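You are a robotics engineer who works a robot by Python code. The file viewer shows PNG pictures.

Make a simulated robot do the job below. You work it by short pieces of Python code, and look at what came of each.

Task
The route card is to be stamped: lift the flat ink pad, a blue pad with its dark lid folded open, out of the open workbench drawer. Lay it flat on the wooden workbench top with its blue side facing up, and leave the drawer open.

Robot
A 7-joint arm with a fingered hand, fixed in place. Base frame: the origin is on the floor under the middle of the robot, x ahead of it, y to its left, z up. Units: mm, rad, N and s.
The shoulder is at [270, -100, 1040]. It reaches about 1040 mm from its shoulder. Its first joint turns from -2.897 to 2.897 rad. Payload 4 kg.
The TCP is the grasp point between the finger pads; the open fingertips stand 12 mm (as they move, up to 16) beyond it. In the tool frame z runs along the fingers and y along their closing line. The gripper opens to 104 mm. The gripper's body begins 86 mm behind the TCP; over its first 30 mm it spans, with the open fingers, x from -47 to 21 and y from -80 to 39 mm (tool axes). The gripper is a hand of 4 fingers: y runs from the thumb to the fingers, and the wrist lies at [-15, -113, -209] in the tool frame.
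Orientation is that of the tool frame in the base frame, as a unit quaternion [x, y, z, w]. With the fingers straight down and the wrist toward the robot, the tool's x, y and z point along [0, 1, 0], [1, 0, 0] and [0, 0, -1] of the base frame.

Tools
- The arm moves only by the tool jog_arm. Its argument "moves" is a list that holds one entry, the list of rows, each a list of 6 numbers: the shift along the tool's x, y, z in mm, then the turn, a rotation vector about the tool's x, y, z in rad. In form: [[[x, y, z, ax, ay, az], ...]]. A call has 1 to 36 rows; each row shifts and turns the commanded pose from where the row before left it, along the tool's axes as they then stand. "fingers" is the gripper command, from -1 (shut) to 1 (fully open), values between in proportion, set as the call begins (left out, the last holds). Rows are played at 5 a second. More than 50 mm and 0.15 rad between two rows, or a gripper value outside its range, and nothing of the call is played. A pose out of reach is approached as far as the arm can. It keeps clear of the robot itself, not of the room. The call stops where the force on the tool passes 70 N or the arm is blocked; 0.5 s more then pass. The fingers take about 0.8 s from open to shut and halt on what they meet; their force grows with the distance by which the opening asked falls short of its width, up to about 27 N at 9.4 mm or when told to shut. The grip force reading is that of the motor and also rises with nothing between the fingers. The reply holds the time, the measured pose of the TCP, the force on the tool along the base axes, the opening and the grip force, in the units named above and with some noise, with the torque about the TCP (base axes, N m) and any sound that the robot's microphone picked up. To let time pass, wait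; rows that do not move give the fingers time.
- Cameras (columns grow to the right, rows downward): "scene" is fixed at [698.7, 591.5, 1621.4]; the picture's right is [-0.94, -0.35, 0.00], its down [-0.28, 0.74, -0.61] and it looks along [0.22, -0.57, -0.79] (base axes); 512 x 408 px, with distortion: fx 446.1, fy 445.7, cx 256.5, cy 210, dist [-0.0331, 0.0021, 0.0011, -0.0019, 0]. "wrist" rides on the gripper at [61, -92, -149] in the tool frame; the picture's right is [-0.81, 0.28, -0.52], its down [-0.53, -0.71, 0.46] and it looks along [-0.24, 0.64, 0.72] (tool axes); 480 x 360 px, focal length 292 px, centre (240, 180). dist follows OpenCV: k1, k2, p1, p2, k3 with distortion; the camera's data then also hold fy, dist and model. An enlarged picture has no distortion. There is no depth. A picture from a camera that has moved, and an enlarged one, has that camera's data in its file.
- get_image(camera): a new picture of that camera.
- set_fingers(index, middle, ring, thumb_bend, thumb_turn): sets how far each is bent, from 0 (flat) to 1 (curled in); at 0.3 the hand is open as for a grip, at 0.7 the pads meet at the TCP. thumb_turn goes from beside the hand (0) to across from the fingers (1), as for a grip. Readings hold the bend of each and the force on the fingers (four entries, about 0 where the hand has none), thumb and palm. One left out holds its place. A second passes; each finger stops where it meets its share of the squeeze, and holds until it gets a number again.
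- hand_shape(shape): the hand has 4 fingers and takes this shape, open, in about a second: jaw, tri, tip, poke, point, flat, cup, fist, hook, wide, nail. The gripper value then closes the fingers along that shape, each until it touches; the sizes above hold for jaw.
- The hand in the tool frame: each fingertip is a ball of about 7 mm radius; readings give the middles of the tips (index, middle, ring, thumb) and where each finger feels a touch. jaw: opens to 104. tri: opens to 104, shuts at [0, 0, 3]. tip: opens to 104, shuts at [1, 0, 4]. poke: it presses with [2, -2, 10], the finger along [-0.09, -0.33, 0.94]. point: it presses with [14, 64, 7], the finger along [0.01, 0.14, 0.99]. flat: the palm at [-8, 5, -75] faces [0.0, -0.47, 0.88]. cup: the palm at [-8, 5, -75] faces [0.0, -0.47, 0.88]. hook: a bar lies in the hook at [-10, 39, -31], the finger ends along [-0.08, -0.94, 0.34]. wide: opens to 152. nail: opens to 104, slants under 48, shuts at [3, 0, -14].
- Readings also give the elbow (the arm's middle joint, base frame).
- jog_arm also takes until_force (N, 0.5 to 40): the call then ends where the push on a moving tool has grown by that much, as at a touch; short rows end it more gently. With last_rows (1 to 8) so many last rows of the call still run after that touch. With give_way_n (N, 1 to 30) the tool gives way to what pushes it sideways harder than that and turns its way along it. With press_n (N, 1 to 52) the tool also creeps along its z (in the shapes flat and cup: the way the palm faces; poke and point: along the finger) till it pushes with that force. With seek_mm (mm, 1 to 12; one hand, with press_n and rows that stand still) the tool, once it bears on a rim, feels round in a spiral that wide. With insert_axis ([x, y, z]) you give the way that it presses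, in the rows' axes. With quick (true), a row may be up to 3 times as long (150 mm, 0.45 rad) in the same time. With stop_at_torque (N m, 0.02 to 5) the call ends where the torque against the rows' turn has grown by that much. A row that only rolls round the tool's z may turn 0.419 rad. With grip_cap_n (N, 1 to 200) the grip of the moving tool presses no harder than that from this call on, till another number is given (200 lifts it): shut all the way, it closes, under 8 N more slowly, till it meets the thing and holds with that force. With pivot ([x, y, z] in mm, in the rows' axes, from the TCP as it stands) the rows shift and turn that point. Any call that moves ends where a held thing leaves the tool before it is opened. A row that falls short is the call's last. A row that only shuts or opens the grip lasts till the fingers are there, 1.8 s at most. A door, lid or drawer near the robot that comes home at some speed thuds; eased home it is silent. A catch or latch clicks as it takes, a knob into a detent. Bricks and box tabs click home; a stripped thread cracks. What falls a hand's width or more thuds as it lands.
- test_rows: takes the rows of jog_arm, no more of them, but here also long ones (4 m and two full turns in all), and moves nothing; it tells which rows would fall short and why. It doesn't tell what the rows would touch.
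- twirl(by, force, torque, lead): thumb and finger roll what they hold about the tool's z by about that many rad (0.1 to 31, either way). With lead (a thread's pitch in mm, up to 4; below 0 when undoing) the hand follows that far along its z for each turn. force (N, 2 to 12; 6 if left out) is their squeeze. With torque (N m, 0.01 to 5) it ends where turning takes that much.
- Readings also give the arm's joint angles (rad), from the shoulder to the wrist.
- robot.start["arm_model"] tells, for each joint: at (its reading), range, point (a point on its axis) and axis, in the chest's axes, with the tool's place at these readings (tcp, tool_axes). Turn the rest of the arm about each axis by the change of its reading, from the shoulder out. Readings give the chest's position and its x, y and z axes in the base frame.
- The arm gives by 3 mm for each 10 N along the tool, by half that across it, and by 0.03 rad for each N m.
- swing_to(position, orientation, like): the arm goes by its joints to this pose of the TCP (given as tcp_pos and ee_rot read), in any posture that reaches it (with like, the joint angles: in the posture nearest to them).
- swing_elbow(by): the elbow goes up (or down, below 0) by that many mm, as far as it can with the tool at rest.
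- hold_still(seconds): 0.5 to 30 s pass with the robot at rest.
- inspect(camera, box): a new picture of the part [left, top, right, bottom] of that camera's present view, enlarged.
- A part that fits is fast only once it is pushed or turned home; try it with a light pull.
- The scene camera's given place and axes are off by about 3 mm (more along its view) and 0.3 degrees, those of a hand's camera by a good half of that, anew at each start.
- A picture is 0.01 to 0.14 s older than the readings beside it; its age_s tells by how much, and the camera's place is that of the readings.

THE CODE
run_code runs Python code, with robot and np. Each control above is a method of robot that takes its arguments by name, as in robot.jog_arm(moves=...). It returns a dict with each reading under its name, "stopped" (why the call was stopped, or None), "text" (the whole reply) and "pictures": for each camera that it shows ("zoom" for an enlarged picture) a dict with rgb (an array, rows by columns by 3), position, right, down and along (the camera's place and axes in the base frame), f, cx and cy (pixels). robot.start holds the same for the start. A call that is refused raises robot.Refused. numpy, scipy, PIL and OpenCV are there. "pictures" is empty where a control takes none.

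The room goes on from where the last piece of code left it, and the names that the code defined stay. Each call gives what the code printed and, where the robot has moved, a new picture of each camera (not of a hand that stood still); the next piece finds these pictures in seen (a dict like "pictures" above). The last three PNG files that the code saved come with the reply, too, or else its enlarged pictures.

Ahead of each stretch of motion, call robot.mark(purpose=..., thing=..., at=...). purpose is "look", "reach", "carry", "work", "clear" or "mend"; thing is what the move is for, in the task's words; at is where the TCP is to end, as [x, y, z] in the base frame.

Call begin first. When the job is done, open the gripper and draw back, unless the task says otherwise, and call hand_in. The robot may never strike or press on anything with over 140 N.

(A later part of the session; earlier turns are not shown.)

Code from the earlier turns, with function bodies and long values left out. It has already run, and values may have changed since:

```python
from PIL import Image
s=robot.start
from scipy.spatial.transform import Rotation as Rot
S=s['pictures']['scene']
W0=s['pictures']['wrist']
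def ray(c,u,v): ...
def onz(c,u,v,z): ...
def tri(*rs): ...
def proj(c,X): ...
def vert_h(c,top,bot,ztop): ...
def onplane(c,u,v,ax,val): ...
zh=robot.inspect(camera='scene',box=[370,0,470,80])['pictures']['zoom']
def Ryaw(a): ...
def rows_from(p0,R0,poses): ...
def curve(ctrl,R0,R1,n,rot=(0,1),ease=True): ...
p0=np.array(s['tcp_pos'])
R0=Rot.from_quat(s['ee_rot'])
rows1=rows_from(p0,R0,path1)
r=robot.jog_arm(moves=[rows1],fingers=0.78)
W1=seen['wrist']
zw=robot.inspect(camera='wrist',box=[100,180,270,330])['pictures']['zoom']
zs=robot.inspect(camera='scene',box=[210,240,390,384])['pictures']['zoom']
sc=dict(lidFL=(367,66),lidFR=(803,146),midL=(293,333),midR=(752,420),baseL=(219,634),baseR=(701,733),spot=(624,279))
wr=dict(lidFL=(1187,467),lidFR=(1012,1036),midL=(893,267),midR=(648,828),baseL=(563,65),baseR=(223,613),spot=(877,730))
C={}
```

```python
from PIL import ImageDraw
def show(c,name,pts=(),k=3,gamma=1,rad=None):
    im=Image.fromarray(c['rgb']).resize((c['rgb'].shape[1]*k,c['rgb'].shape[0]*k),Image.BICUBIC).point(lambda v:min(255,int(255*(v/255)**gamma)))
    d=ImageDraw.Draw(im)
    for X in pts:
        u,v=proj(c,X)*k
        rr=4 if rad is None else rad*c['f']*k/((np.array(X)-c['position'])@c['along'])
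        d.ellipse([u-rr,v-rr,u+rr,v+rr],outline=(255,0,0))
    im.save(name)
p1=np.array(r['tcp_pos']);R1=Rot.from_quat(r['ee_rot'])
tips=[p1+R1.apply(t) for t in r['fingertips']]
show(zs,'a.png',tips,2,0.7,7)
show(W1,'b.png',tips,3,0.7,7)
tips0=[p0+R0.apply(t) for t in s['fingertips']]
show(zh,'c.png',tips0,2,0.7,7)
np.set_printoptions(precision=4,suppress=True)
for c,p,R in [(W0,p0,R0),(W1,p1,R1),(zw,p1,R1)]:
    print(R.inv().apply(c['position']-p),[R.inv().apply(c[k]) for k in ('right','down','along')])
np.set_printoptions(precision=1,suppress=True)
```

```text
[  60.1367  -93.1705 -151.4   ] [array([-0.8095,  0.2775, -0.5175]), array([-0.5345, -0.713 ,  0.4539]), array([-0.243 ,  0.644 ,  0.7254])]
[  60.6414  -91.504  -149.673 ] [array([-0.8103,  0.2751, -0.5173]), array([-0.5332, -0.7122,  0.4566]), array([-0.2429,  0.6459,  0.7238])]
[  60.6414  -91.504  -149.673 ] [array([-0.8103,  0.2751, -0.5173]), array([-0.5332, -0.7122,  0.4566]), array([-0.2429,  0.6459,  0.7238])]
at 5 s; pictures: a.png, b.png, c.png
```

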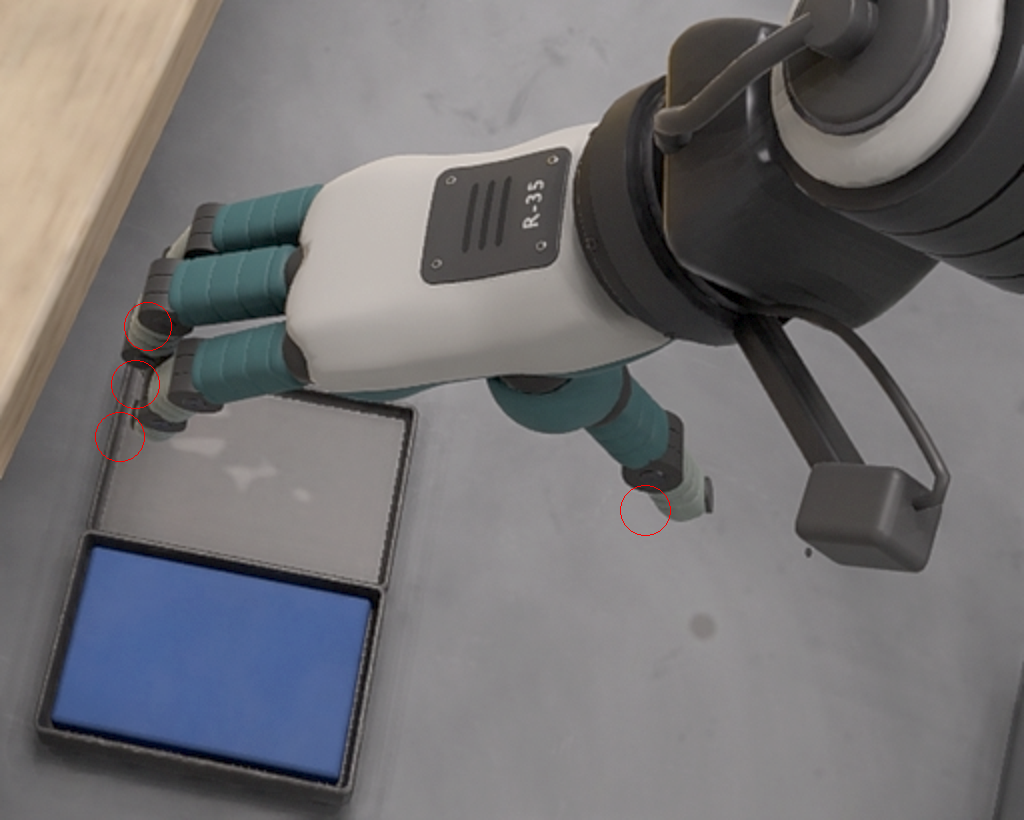

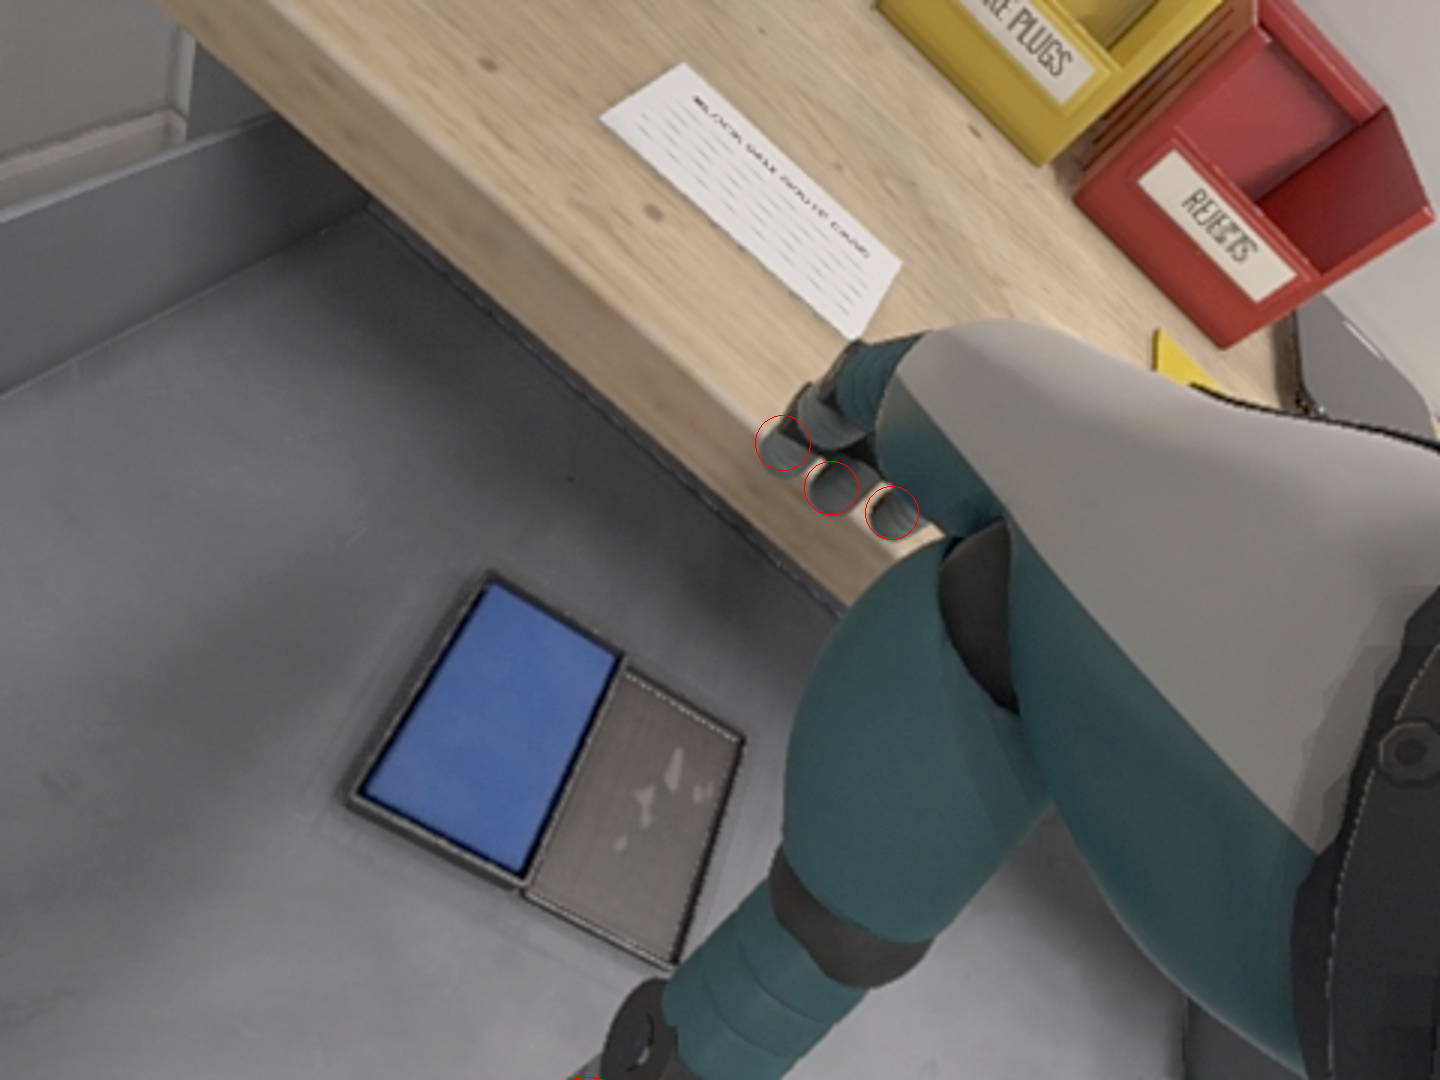

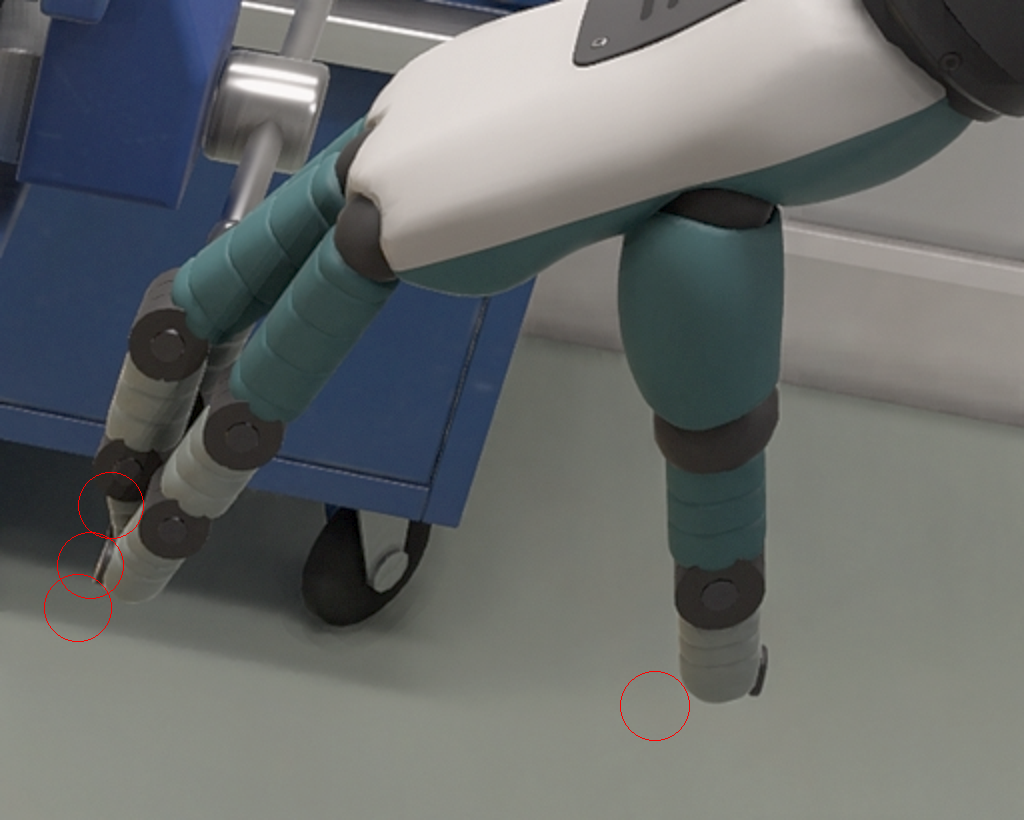

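```python
from scipy.optimize import least_squares
# observations: (camera dict, group, pixel, point name, sigma px)
obs=[];X0={};known={}
def add(n,*os):
    for c,g,uv,sg in os: obs.append((c,g,np.array(uv,float),n,sg))
    if n not in known: X0[n]=tri(*[ray(c,*uv) for c,g,uv,sg in os])[0]
d3=lambda a:(a[0]/3,a[1]/3);d2=lambda a:(a[0]/2,a[1]/2)
for i,(a,b) in enumerate([((773,457),(358,198)),((487,375),(560,40))]): add(f'cl{i}',(S,'s',d3(a),.7),(W0,'w0',d3(b),.7))
for i,(a,b) in enumerate([((895,294),(695,478)),((837,310),(662,398)),((761,397),(495,248)),((836,411),(451,313)),((760,604),(37,61)),((638,177),(882,299))]): add(f'top{i}',(S,'s',d3(a),.5),(W0,'w0',d3(b),.5))
add('fl0',(S,'s',d3((840,624)),.5),(W0,'w0',d3((215,432)),.5))
for i,(a,b) in enumerate([((517,888),(853,340)),((404,853),(903,264)),((415,1093),(599,117)),((294,1047),(684,63)),((482,1041),(654,212)),((415,1172),(488,64)),((135,769),(975,131))]): add(f'top1{i}',(S,'s',d3(a),.6),(W1,'w1',d3(b),.6))
for n in sc: add(n,(za,'s',d2(sc[n]),2),(zw,'w1',d3(wr[n]),1.3))
known.update(i0=tips0[0],t0=tips0[3],i1=tips[0],t1=tips[3],m1=tips[1],r1=tips[2],m0=tips0[1])
add('i0',(zh,'s',d2((135,572)),4),(W0,'w0',d3((748,513)),1.5));add('t0',(zh,'s',d2((718,668)),4));add('m0',(W0,'w0',d3((802,549)),1.5))
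add('i1',(zs,'s',d2((160,415)),3),(W1,'w1',d3((785,452)),1.5));add('t1',(zs,'s',d2((683,497)),3));add('m1',(W1,'w1',d3((833,491)),1.5));add('r1',(W1,'w1',d3((893,514)),1.5))
names=list(X0);toolR={'w0':R0,'w1':R1}
def adj(c,dp,dr):
    c=dict(c);Q=Rot.from_rotvec(dr);c['position']=c['position']+dp
    for k in ('right','down','along'): c[k]=Q.apply(c[k])
    return c
def camfix(c,g,x,R=None):
    if g=='s': return adj(c,x[0:3],x[3:6])
    e={'w0':x[12:18],'w1':x[18:24]}.get(g,np.zeros(6));R=R or toolR[g]
    return adj(c,R.apply(x[6:9])+e[:3],R.apply(x[9:12])+e[3:])
def res(x):
    P={n:x[25+3*i:28+3*i] for i,n in enumerate(names)};P.update(known)
    o=[(proj(camfix(c,g,x),P[n])-uv)/sg for c,g,uv,n,sg in obs]
    o+=[x[0:3]/4,x[3:6]/.006,x[6:9]/2,x[9:12]/.003,x[12:15]/.7,x[15:18]/.002,x[18:21]/.7,x[21:24]/.002]
    o.append([(P[n][2]-x[24])/.5 for n in names if n.startswith('top')])
    zb_=np.mean([P[n][2] for n in ('midL','midR','baseL','baseR')])
    o.append([(P[n][2]-zb_)/.3 for n in ('midL','midR','baseL','baseR')]+[(P['lidFL'][2]-P['lidFR'][2])/.3,(zb_-P['fl0'][2]-13.5)/1.5,(P['spot'][2]-P['fl0'][2]-1.5)/1.5])
    return np.concatenate(o)
x0=np.r_[np.zeros(24),910,np.concatenate([X0[n] for n in names])]
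f=least_squares(res,x0,x_scale='jac');xf=f.x
print(f.cost,len(f.fun)-len(xf),xf[:3],xf[3:6]*1000,xf[6:9],xf[9:12]*1000,xf[24])
cov=np.linalg.inv(f.jac.T@f.jac);sd=np.sqrt(np.diag(cov))
PP={n:xf[25+3*i:28+3*i] for i,n in enumerate(names)}
for i,n in enumerate(names): print(n,PP[n],sd[25+3*i:28+3*i])
print([round(np.linalg.norm(PP[a]-PP[b]),1) for a,b in [('lidFL','lidFR'),('midL','midR'),('baseL','baseR'),('midL','baseL'),('midR','baseR')]])
Sf=camfix(S,'s',xf)
print('edge',[onz(Sf,u/3,v/3,xf[24]) for u,v in [(1030,92),(828,530),(640,925),(495,1224)]])
W1f=camfix(W1,'w1',xf)
print('edge',[onz(W1f,u/3,v/3,xf[24]) for u,v in [(235,0),(500,215),(750,420)]],[onplane(W1f,u/3,v/3,0,895) for u,v in [(153,0),(500,298),(845,605)]])
```

```text
12.55213495320986 60 [5.2 2.7 0.2] [ 8.2 -3.8  1.7] [0.9 1.  0.2] [-1.4  0.2 -1.6] 900.4197537081615
cl0 [957.1 -67.  905. ] [1.8 1.4 1.9]
cl1 [1201.5  -73.5  904.6] [2.7 1.9 2.2]
top0 [ 930.5 -286.5  900.4] [1.5 1.5 1.3]
top1 [ 968.9 -250.1  900.3] [1.6 1.5 1.3]
top2 [ 991.1 -130.2  900.4] [1.5 1.4 1.3]
top3 [ 930.9 -135.2  900.4] [1.4 1.3 1.2]
top4 [917.2  63.8 900.4] [1.3 1.3 1.3]
top5 [1202.3 -365.   900.4] [2.5 2.2 1.3]
fl0 [893.2 -51.7 747.2] [1.6 1.4 2. ]
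top10 [975.5 315.9 900.7] [1.6 0.9 1.3]
top11 [1050.4  317.1  900.6] [1.9 1.1 1.3]
top12 [970.7 442.9 900.5] [1.7 1.  1.3]
top13 [1046.1  444.8  900.7] [1.9 1.1 1.3]
top14 [950.2 403.6 900.2] [1.6 0.9 1.2]
top15 [949.2 478.8 900.2] [1.6 1.  1.2]
top16 [1240.1  325.7  900.3] [2.7 1.4 1.3]
lidFL [902.3 226.2 753.8] [2.  1.5 3.3]
lidFR [794.7 208.8 753.8] [1.4 1.6 3.3]
midL [890.5 298.1 760.7] [1.6 1.  2.1]
midR [783.5 280.1 760.8] [1.2 1.  2.1]
baseL [878.8 367.8 760.7] [1.5 1.  2.1]
baseR [771.3 350.1 760.8] [1.2 0.9 2.1]
spot [824.  253.  748.2] [1.4 1.2 2.4]
[np.float64(109.1), np.float64(108.5), np.float64(109.0), np.float64(70.7), np.float64(71.1)]
edge [array([ 899.3, -632.1,  900.4]), array([896. , -16.7, 900.4]), array([897.1, 310.3, 900.4]), array([898.8, 486.9, 900.4])]
edge [array([885. , 525.7, 900.4]), array([891.5, 431.5, 900.4]), array([897.7, 330.2, 900.4])] [array([895. , 562.6, 868.6]), array([895. , 420.8, 869.8]), array([895. , 257.8, 867.1])]
at 5 s; pictures: none, as the robot has not moved
```

```python
def intool(c,uv,p,R,xt):
    o,d=ray(c,*uv);o=R.inv().apply(o-p);d=R.inv().apply(d);return o+d*(xt-o[0])/d[0]
zhf=camfix(zh,'s',xf);zsf=camfix(zs,'s',xf)
print('jaw',[intool(zhf,d2(a),p0,R0,-11) for a in [(97,462),(140,300),(165,270),(360,120),(400,70),(480,25)]])
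print('wide',[intool(zsf,d2(a),p1,R1,-11) for a in [(122,350),(143,290),(170,280),(290,280),(425,230)]])
outline=np.array([[84,0],[88,-20],[84,-45],[76,-58],[45,-88],[39,-95],[25,-116],[0,-140]])
ol=np.concatenate([np.linspace(outline[i],outline[i+1],10) for i in range(len(outline)-1)])
def clear(p,R):
    Q=np.concatenate([p+R.apply(np.c_[np.full(len(ol),xt),ol]) for xt in (-25,10)])
    dx=np.maximum(897-Q[:,0],0);dz=np.maximum(np.maximum(868-Q[:,2],Q[:,2]-900.5),0)
    return np.hypot(dx,dz).min()
Rg=Ryaw(np.radians(9.6))
G=np.array([831.7,320.6,0])
path2=curve([p1,[776,309,860],[786,313,800],[815,318,786],[831.7,320.6,780]],R1,Rg,10)
for q,Q in path2: print(q,round(clear(q,Q),1))
```

```text
jaw [array([-11.,  72.,  -9.]), array([-11. ,  71.1, -45.5]), array([-11. ,  67.6, -52.7]), array([-11. ,  38.3, -89.4]), array([ -11. ,   33.5, -100.2]), array([ -11. ,   21.5, -111.1])]
wide [array([-11. ,  89.3, -10.6]), array([-11. ,  81.3, -51.6]), array([-11. ,  73.3, -60.6]), array([-11. ,  39.9, -73.1]), array([ -11. ,    5.1, -113.5])]
[771.4 304.9 933.8] 51.1
[772.2 305.7 920.8] 43.0
[773.9 306.9 899.1] 35.2
[776.4 308.4 873.2] 29.7
[779.9 310.1 847.4] 26.1
[786.2 312.1 822.1] 23.7
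[798.8 315.  799.7] 21.6
[815.9 318.  786.7] 18.1
[827.7 320.  781.5] 13.6
[831.7 320.6 780. ] 12.0
at 5 s; pictures: none, as the robot has not moved
```

```python
robot.mark(purpose='reach',thing='ink pad',at=[832,321,780])
r=robot.jog_arm(moves=[rows_from(p1,R1,path2)],fingers=0.65);print(r['text'])
p2=np.array(r['tcp_pos']);R2=Rot.from_quat(r['ee_rot'])
zw2=robot.inspect(camera='wrist',box=[90,150,350,345])['pictures']['zoom']
zs2=robot.inspect(camera='scene',box=[195,300,315,396])['pictures']['zoom']
cs=[PP[n] for n in sc]
show(camfix(zw2,'w2',xf,R2),'a.png',cs,3,0.6)
show(camfix(zs2,'s',xf),'b.png',[p2+R2.apply(t) for t in r['fingertips']],2,0.7,7)
```

```text
t: 7.8
tcp_pos: [832.1, 319.9, 779.6]
ee_rot: [0.644, 0.765, -0.001, -0.001]
force: [0.0, -0.3, 0.6]
wrist_torque: [0.0, 0.01, -0.02]
gripper_width: 125.4
gripper_force: 0.0
shape: wide
bend: [0.24, 0.24, 0.23, 0.0, 1.0]
finger forces: [0.0, 0.0, 0.1, 0.0, 0.0, 0.0]
fingertips: [[6.3, 68.4, -3.8], [-11.4, 69.0, -1.5], [-28.3, 70.4, -6.2], [-0.1, -70.2, -4.6]]
joint angles: [-0.403, 0.929, 0.442, 1.676, -1.709, 0.588, 1.929]
elbow: [597.9, 55.5, 1266.5]
joints allow a turn about the tool's z of: [2.269, -2.967]
chest position: [271.8, 0.2, 1039.6]
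chest axes: [[1.0, 0.0, -0.0019], [0.0, 1.0, -0.0002], [0.0019, 0.0002, 1.0]]
at 8 s; pictures: scene, wrist, a.png, b.png
```

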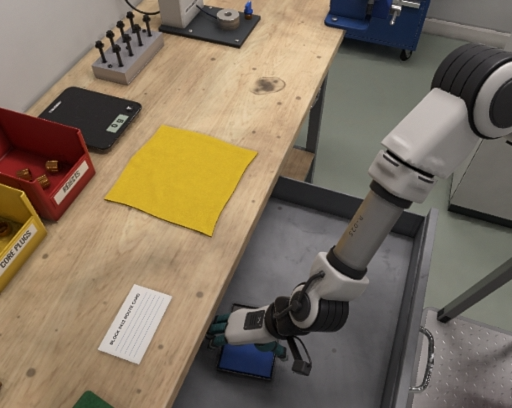

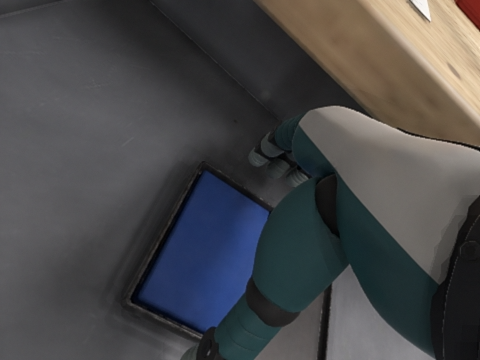

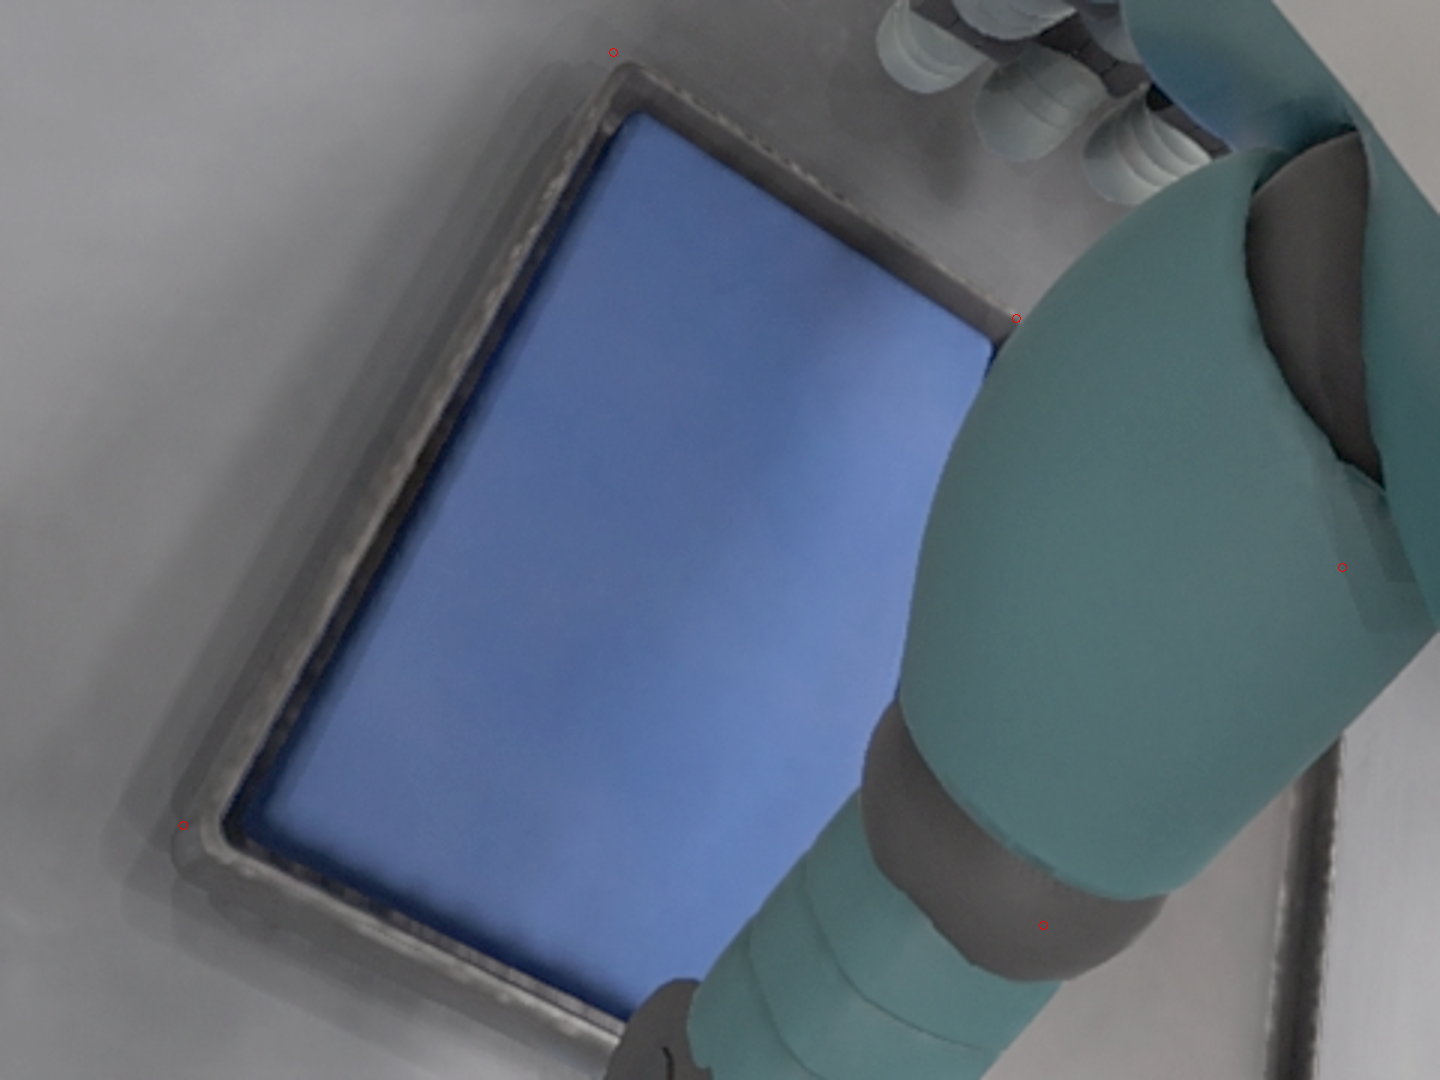

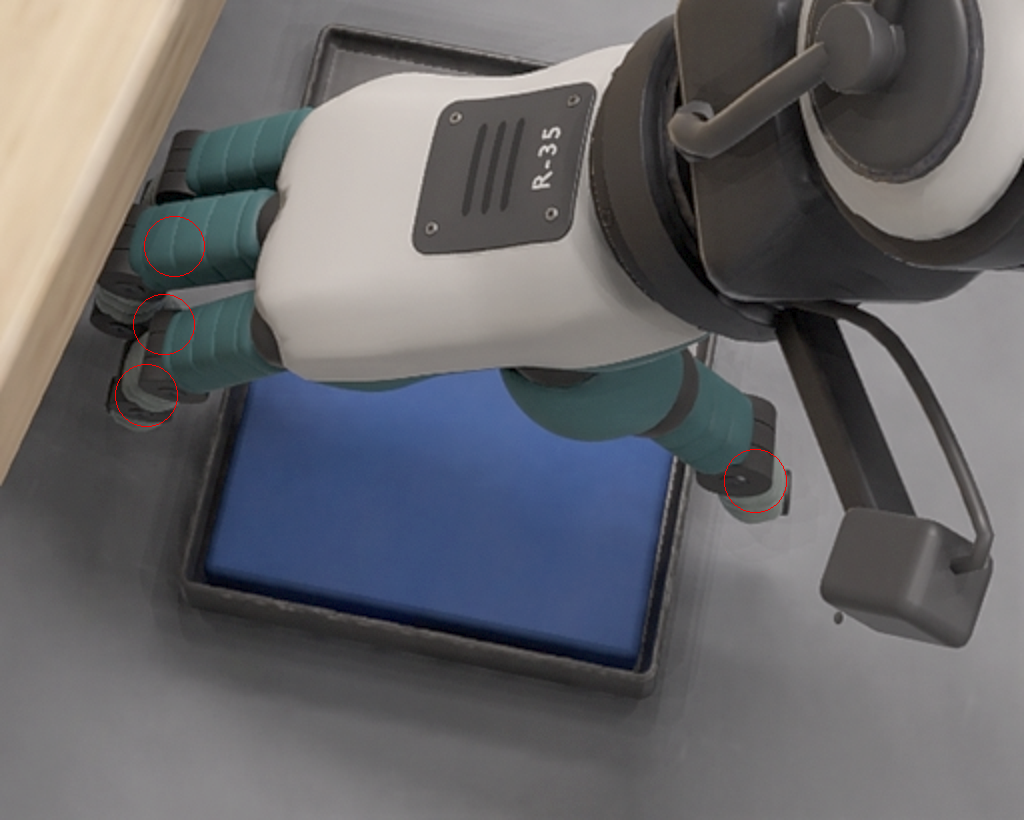

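```python
toolR['w2']=R2
tips2=[p2+R2.apply(t) for t in r['fingertips']]
known.update(i2=tips2[0],m2=tips2[1],r2=tips2[2],t2=tips2[3])
obs+= [(zw2,'w2',np.array(d3((625,57))),'baseL',2.5),(zw2,'w2',np.array(d3((196,850))),'baseR',2.5),
 (zs2,'s',np.array(d2((147,400))),'i2',3),(zs2,'s',np.array(d2((755,490))),'t2',3),
 (zw2,'w2',np.array(d3((922,48))),'i2',2.5),(zw2,'w2',np.array(d3((1020,116))),'m2',2.5),(zw2,'w2',np.array(d3((1128,162))),'r2',2.5)]
f=least_squares(res,xf,x_scale='jac');xf=f.x
print(f.cost,xf[:3],xf[3:6]*1000,xf[6:9],xf[9:12]*1000,xf[24])
PP={n:xf[25+3*i:28+3*i] for i,n in enumerate(names)}
for n in list(sc)+['fl0']: print(n,PP[n],R2.inv().apply(PP[n]-p2))
c2=camfix(zw2,'w2',xf,R2);zt=PP['baseL'][2]
for uv in [(700,100),(900,232),(1005,312),(260,882),(450,972),(610,1048)]: print(R2.inv().apply(onz(c2,*d3(uv),zt)-p2))
```

```text
17.090240930085454 [ 5.2  2.3 -1.1] [ 7.2 -4.1  1.8] [1.8 2.  0.1] [-1.7 -0.7 -1.3] 900.8017704654795
lidFL [902.2 225.9 754.8] [-104.6   53.1   24.7]
lidFR [794.7 208.6 754.8] [-103.3  -55.7   25. ]
midL [890.2 297.6 761.9] [-31.9  53.5  17.5]
midR [783.5 279.8 762. ] [-31.2 -54.7  17.8]
baseL [878.7 367.1 762. ] [38.6 54.  17.5]
baseR [771.2 349.4 762. ] [ 39.4 -55.   17.8]
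spot [824.  252.6 749.2] [-64.9 -19.4  30.5]
fl0 [893.2 -52.  748.2] [-376.9   -3.2   31.3]
[26.5 55.6 17.5]
[-8.3 55.5 17.5]
[-28.1  53.7  17.5]
[ 32.2 -55.5  17.8]
[ 11.7 -55.5  17.8]
[ -6.7 -55.5  17.8]
at 8 s; pictures: none, as the robot has not moved
```

```python
robot.mark(purpose='reach',thing='ink pad',at=[832,322,755])
rows=[[0.7,0,5,0,0,0],[0.7,0,5,0,0,0],[0.6,0,5,0,0,0],[0,0,4,0,0,0],[0,0,2.5,0,0,0]]+[[0,0,1.5,0,0,0]]*4
r=robot.jog_arm(moves=[rows],fingers=0.58,until_force=2.5);print(r['text'])
p3=np.array(r['tcp_pos']);R3=Rot.from_quat(r['ee_rot'])
zw3=robot.inspect(camera='wrist',box=[90,120,370,330])['pictures']['zoom']
zs3=robot.inspect(camera='scene',box=[195,300,315,396])['pictures']['zoom']
show(zw3,'a.png',[],2,0.6);show(zs3,'b.png',[],2,0.7)
```

```text
t: 10.4
tcp_pos: [832.2, 322.4, 753.4]
ee_rot: [0.644, 0.765, 0.0, 0.0]
force: [1.1, 0.2, 0.1]
wrist_torque: [0.0, -0.04, 0.01]
gripper_width: 121.4
gripper_force: 0.0
shape: wide
bend: [0.26, 0.26, 0.25, 0.03, 0.98]
finger forces: [0.1, 0.3, 0.0, 0.1, 0.0, 0.1]
fingertips: [[5.6, 66.4, -2.2], [-11.6, 66.0, -1.1], [-27.4, 66.9, -4.6], [-0.5, -66.6, -3.1]]
touch: [-, [-6.9, 70.5, 6.2], -, -]
joint angles: [-0.417, 0.974, 0.426, 1.663, -1.775, 0.588, 1.995]
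elbow: [600.4, 65.8, 1249.1]
joints allow a turn about the tool's z of: [2.094, -2.793]
chest position: [271.7, 0.2, 1039.6]
chest axes: [[1.0, 0.0, -0.0019], [0.0, 1.0, -0.0002], [0.0019, 0.0002, 1.0]]
stopped in row 9: the force on the tool changed by as much as was asked; the commanded pose now lies on the row's line, as far along as the tool got
at 10 s; pictures: scene, wrist, a.png, b.png
```

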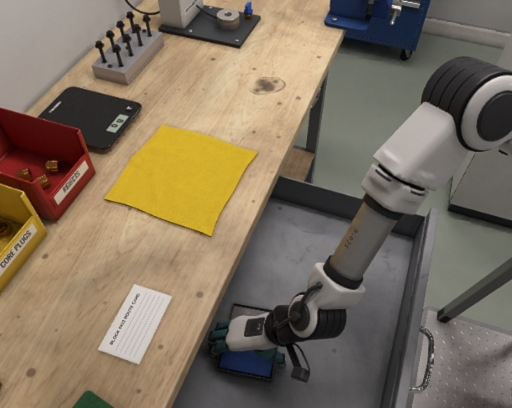

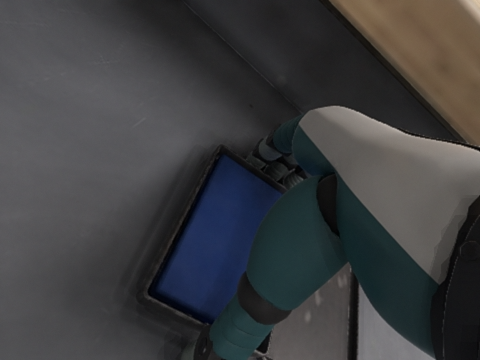

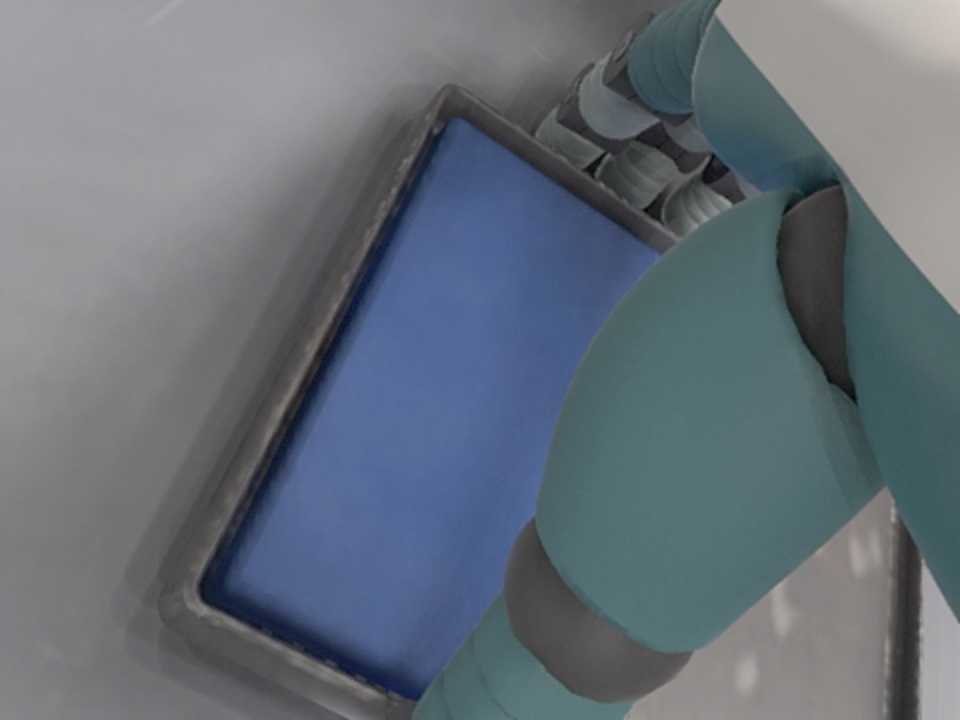

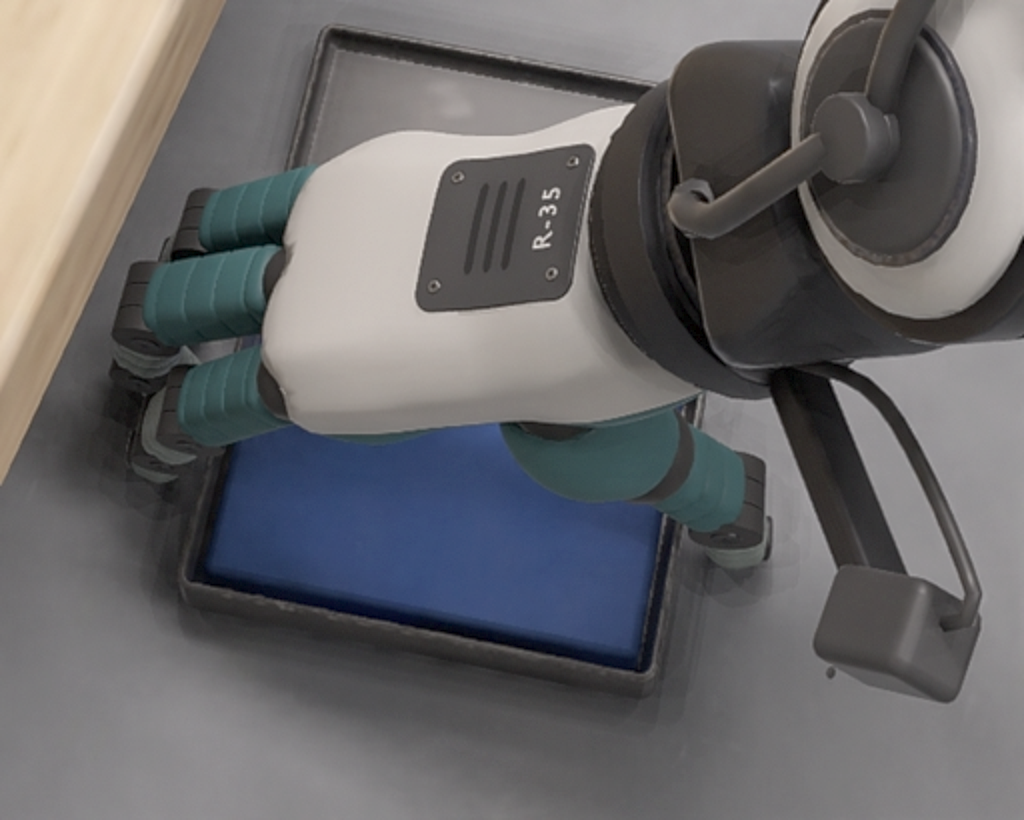

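```python
robot.mark(purpose='reach',thing='ink pad',at=[832,322,756])
r=robot.jog_arm(moves=[[[0,0,-2.5,0,0,0],[0]*6,[0]*6,[0]*6]],fingers=-1,grip_cap_n=18);print(r['text'])
p4=np.array(r['tcp_pos']);R4=Rot.from_quat(r['ee_rot'])
zw4=robot.inspect(camera='wrist',box=[90,120,370,330])['pictures']['zoom']
zs4=robot.inspect(camera='scene',box=[195,300,315,396])['pictures']['zoom']
show(zw4,'a.png',[],2,0.6);show(zs4,'b.png',[],2,0.7)
```

```text
t: 11.7
tcp_pos: [832.6, 321.7, 759.0]
ee_rot: [0.644, 0.765, 0.001, 0.002]
force: [-0.3, -0.4, 2.1]
mean force: [0.8, 0.04, 3.12]
wrist_torque: [0.04, -0.21, -0.02]
gripper_width: 107.9
gripper_force: 3.0
shape: wide
bend: [0.29, 0.32, 0.32, 0.11, 0.97]
finger forces: [2.9, 1.8, 0.1, 0.0, 2.5, 0.0]
fingertips: [[6.8, 59.7, 2.4], [-11.5, 55.5, 2.6], [-27.6, 57.0, 0.9], [0.2, -66.5, -2.3]]
touch: [[6.2, 51.0, -4.8], [-9.6, 53.4, 5.6], -, [0.2, -60.5, -8.4]]
joint angles: [-0.417, 0.97, 0.426, 1.663, -1.777, 0.588, 1.995]
elbow: [602.5, 65.1, 1248.9]
joints allow a turn about the tool's z of: [2.094, -2.793]
chest position: [271.7, 0.1, 1039.6]
chest axes: [[1.0, 0.0, -0.0018], [0.0, 1.0, -0.0001], [0.0018, 0.0001, 1.0]]
at 12 s; pictures: scene, wrist, a.png, b.png
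```

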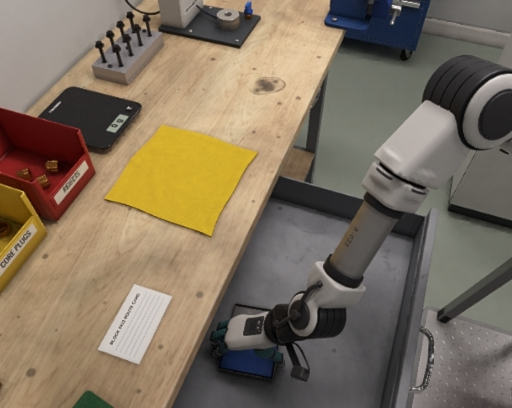

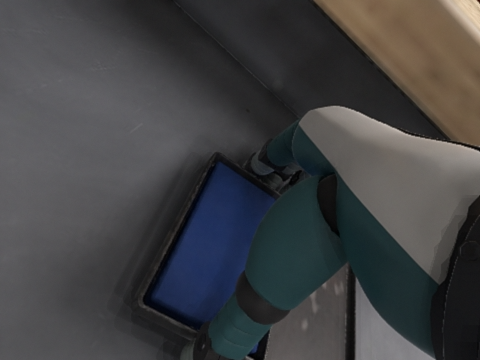

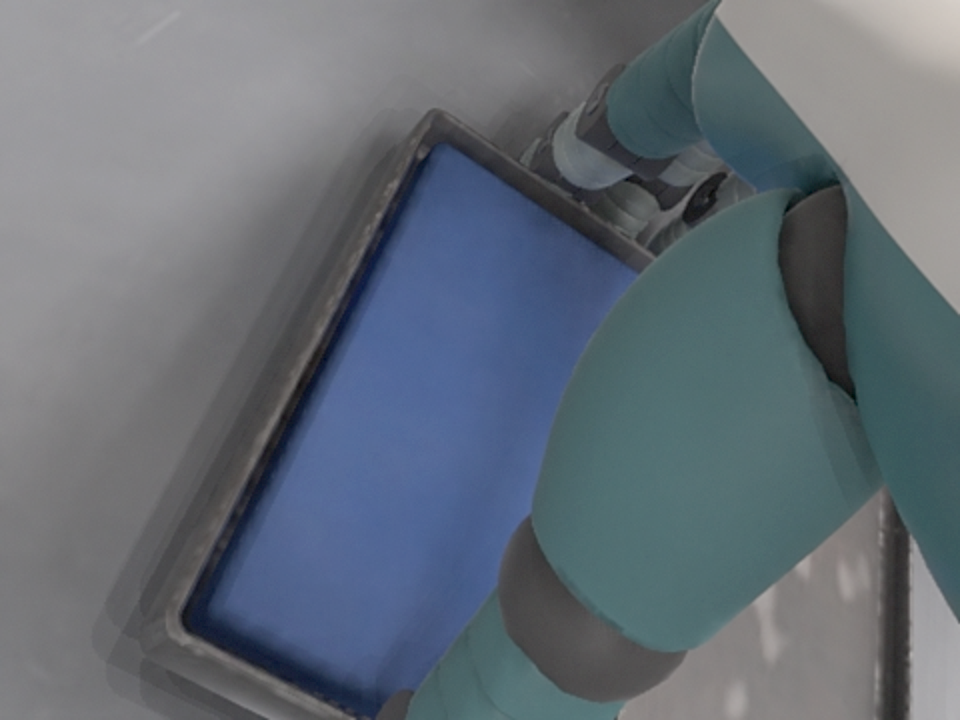

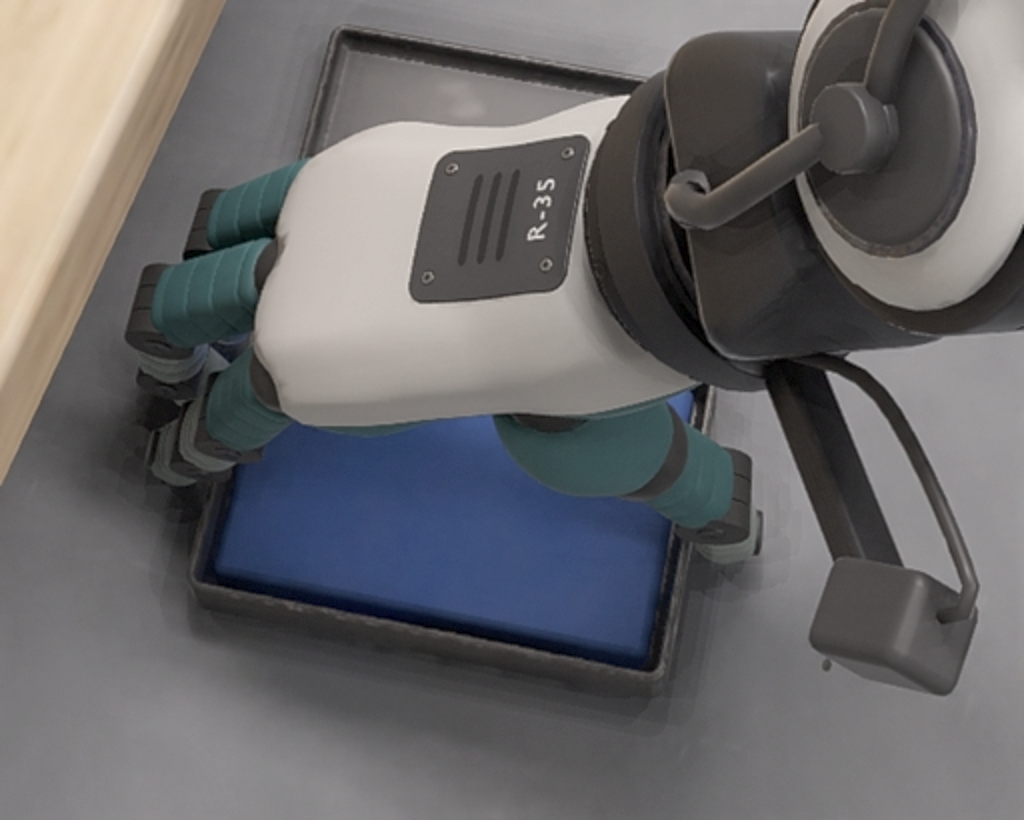

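```python
r=robot.hold_still(seconds=0.6);print(r['text'])
zw4=robot.inspect(camera='wrist',box=[220,110,340,200])['pictures']['zoom']
zs4=robot.inspect(camera='scene',box=[200,315,295,391])['pictures']['zoom']
zw5=robot.inspect(camera='wrist',box=[120,260,253,360])['pictures']['zoom']
show(zw4,'a.png',[],2,0.6);show(zs4,'b.png',[],2,0.6);show(zw5,'c.png',[],2,0.6)
```

```text
t: 12.3
tcp_pos: [832.4, 321.9, 759.5]
ee_rot: [0.644, 0.765, 0.002, 0.001]
force: [0.2, -0.1, 4.4]
mean force: [-0.28, -0.28, 4.66]
wrist_torque: [0.07, -0.21, 0.04]
gripper_width: 106.0
gripper_force: 18.2
shape: wide
bend: [0.3, 0.33, 0.33, 0.38, 0.97]
finger forces: [13.7, 6.4, 2.2, 0.1, 22.3, 0.1]
fingertips: [[5.6, 58.4, 3.2], [-11.1, 55.0, 4.5], [-27.9, 55.7, 0.7], [0.9, -64.9, -1.0]]
touch: [[5.7, 50.8, -3.8], [-11.2, 51.3, 4.4], [-28.8, 50.1, -0.6], [0.2, -59.2, -6.9]]
joint angles: [-0.417, 0.969, 0.426, 1.665, -1.778, 0.588, 1.997]
elbow: [602.5, 65.1, 1248.9]
chest position: [271.6, 0.1, 1039.7]
chest axes: [[1.0, 0.0, -0.0017], [0.0, 1.0, -0.0001], [0.0017, 0.0001, 1.0]]
at 12 s; pictures: scene, wrist, a.png, b.png, c.png
```

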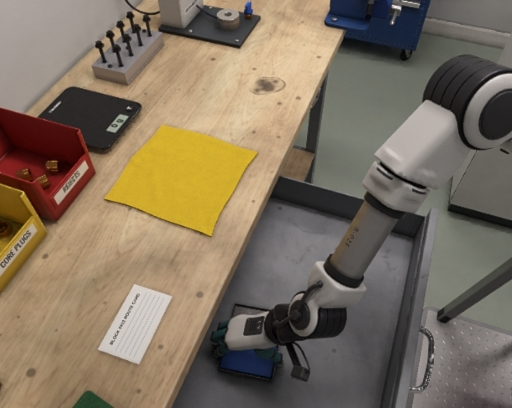

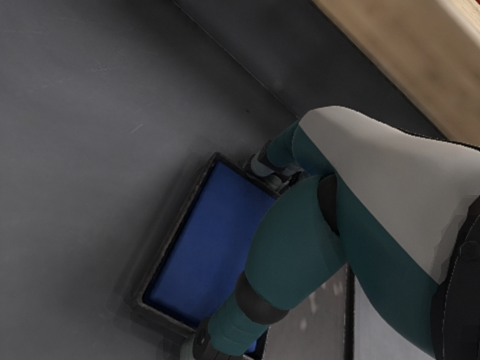

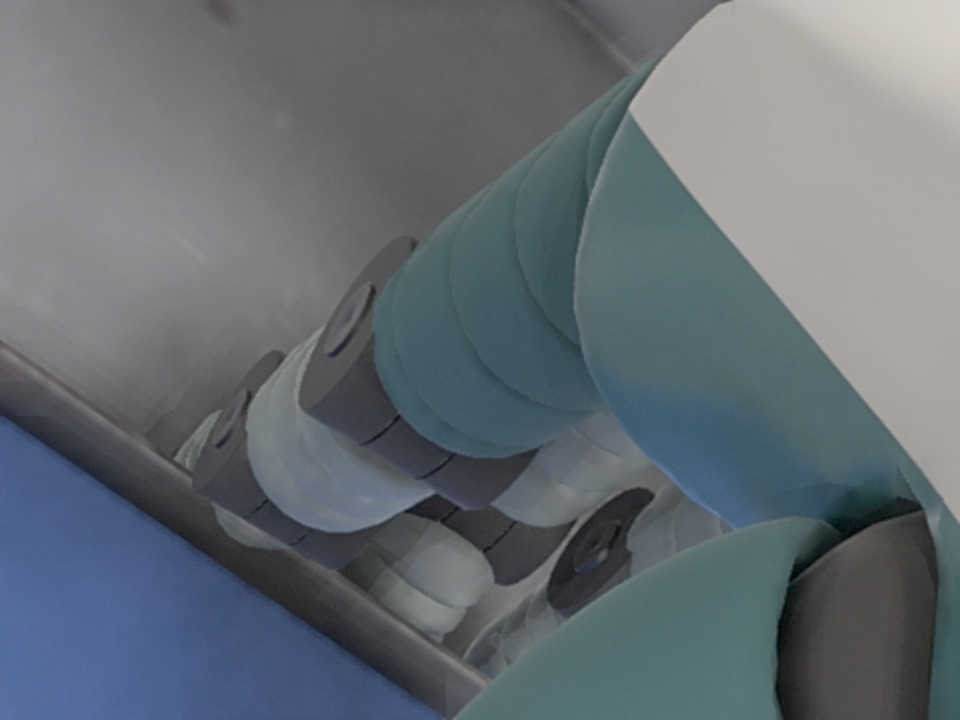

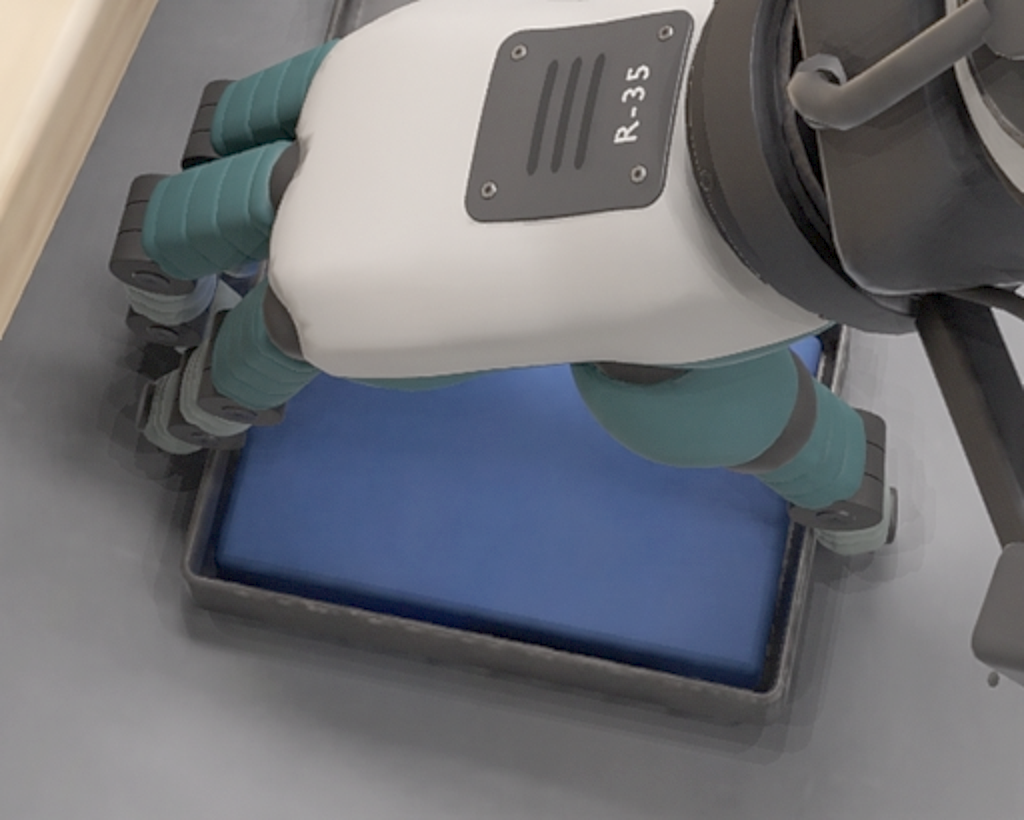

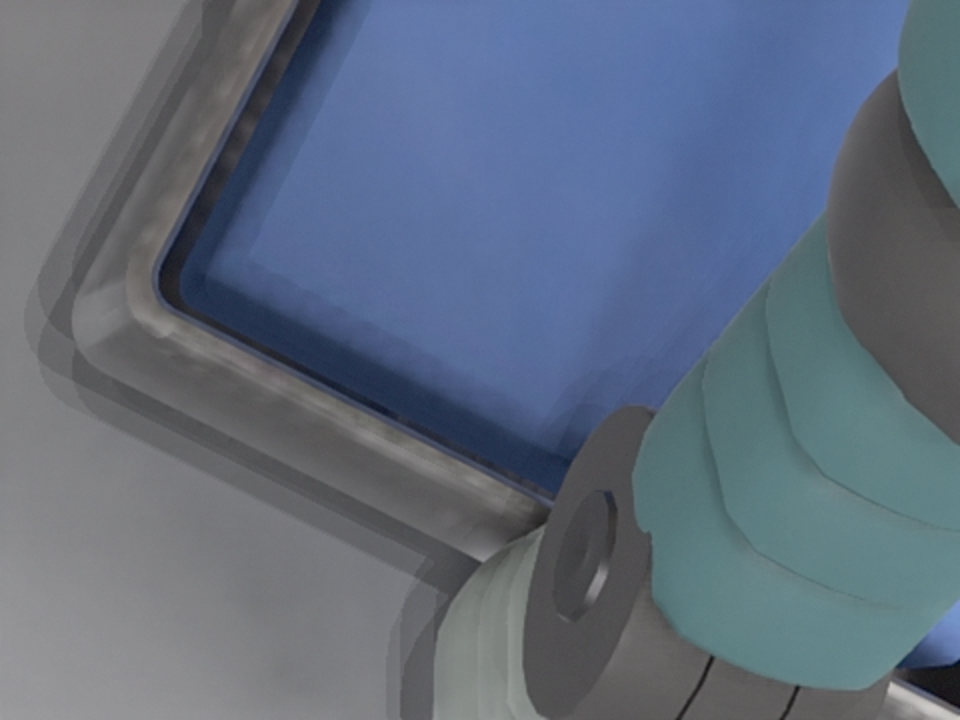

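```python
p4=np.array(r['tcp_pos']);R4=Rot.from_quat(r['ee_rot'])
robot.mark(purpose='carry',thing='ink pad',at=[797,312,795])
path3=curve([p4,p4+[0,0,16],[815,317,782],[797,312,795]],R4,R4,7)
print([round(clear(q,Q),1) for q,Q in path3])
r=robot.jog_arm(moves=[rows_from(p4,R4,path3)]);print(r['text'])
p5=np.array(r['tcp_pos']);R5=Rot.from_quat(r['ee_rot'])
zw5=robot.inspect(camera='wrist',box=[90,135,390,360])['pictures']['zoom']
zs5=robot.inspect(camera='scene',box=[205,295,335,399])['pictures']['zoom']
show(zw5,'a.png',[],3,0.6);show(zs5,'b.png',[],2,0.7)
```

```text
[np.float64(24.3), np.float64(21.2), np.float64(19.9), np.float64(21.7), np.float64(23.8), np.float64(25.1), np.float64(25.7)]
t: 14.4
tcp_pos: [797.5, 312.4, 791.9]
ee_rot: [0.644, 0.765, -0.002, 0.0]
force: [0.1, -0.1, -0.5]
wrist_torque: [-0.02, -0.01, 0.01]
gripper_width: 67.2
gripper_force: 0.1
shape: wide
bend: [0.39, 0.48, 0.38, 0.44, 0.99]
finger forces: [0.0, 0.0, 0.1, 0.0, 0.0, 0.0]
fingertips: [[6.3, 47.1, 4.1], [-11.3, 35.2, 3.8], [-28.1, 50.2, -0.2], [0.3, -40.4, 3.1]]
joint angles: [-0.414, 0.864, 0.447, 1.789, -1.758, 0.604, 2.03]
elbow: [582.1, 54.6, 1288.4]
joints allow a turn about the tool's z of: [2.443, -5.411]
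chest position: [271.7, 0.1, 1039.6]
chest axes: [[1.0, 0.0, -0.0018], [0.0, 1.0, -0.0001], [0.0018, 0.0001, 1.0]]
stopped in row 7: the held thing left the tool; the commanded pose is now the measured one
at 15 s; pictures: scene, wrist, a.png, b.png
```

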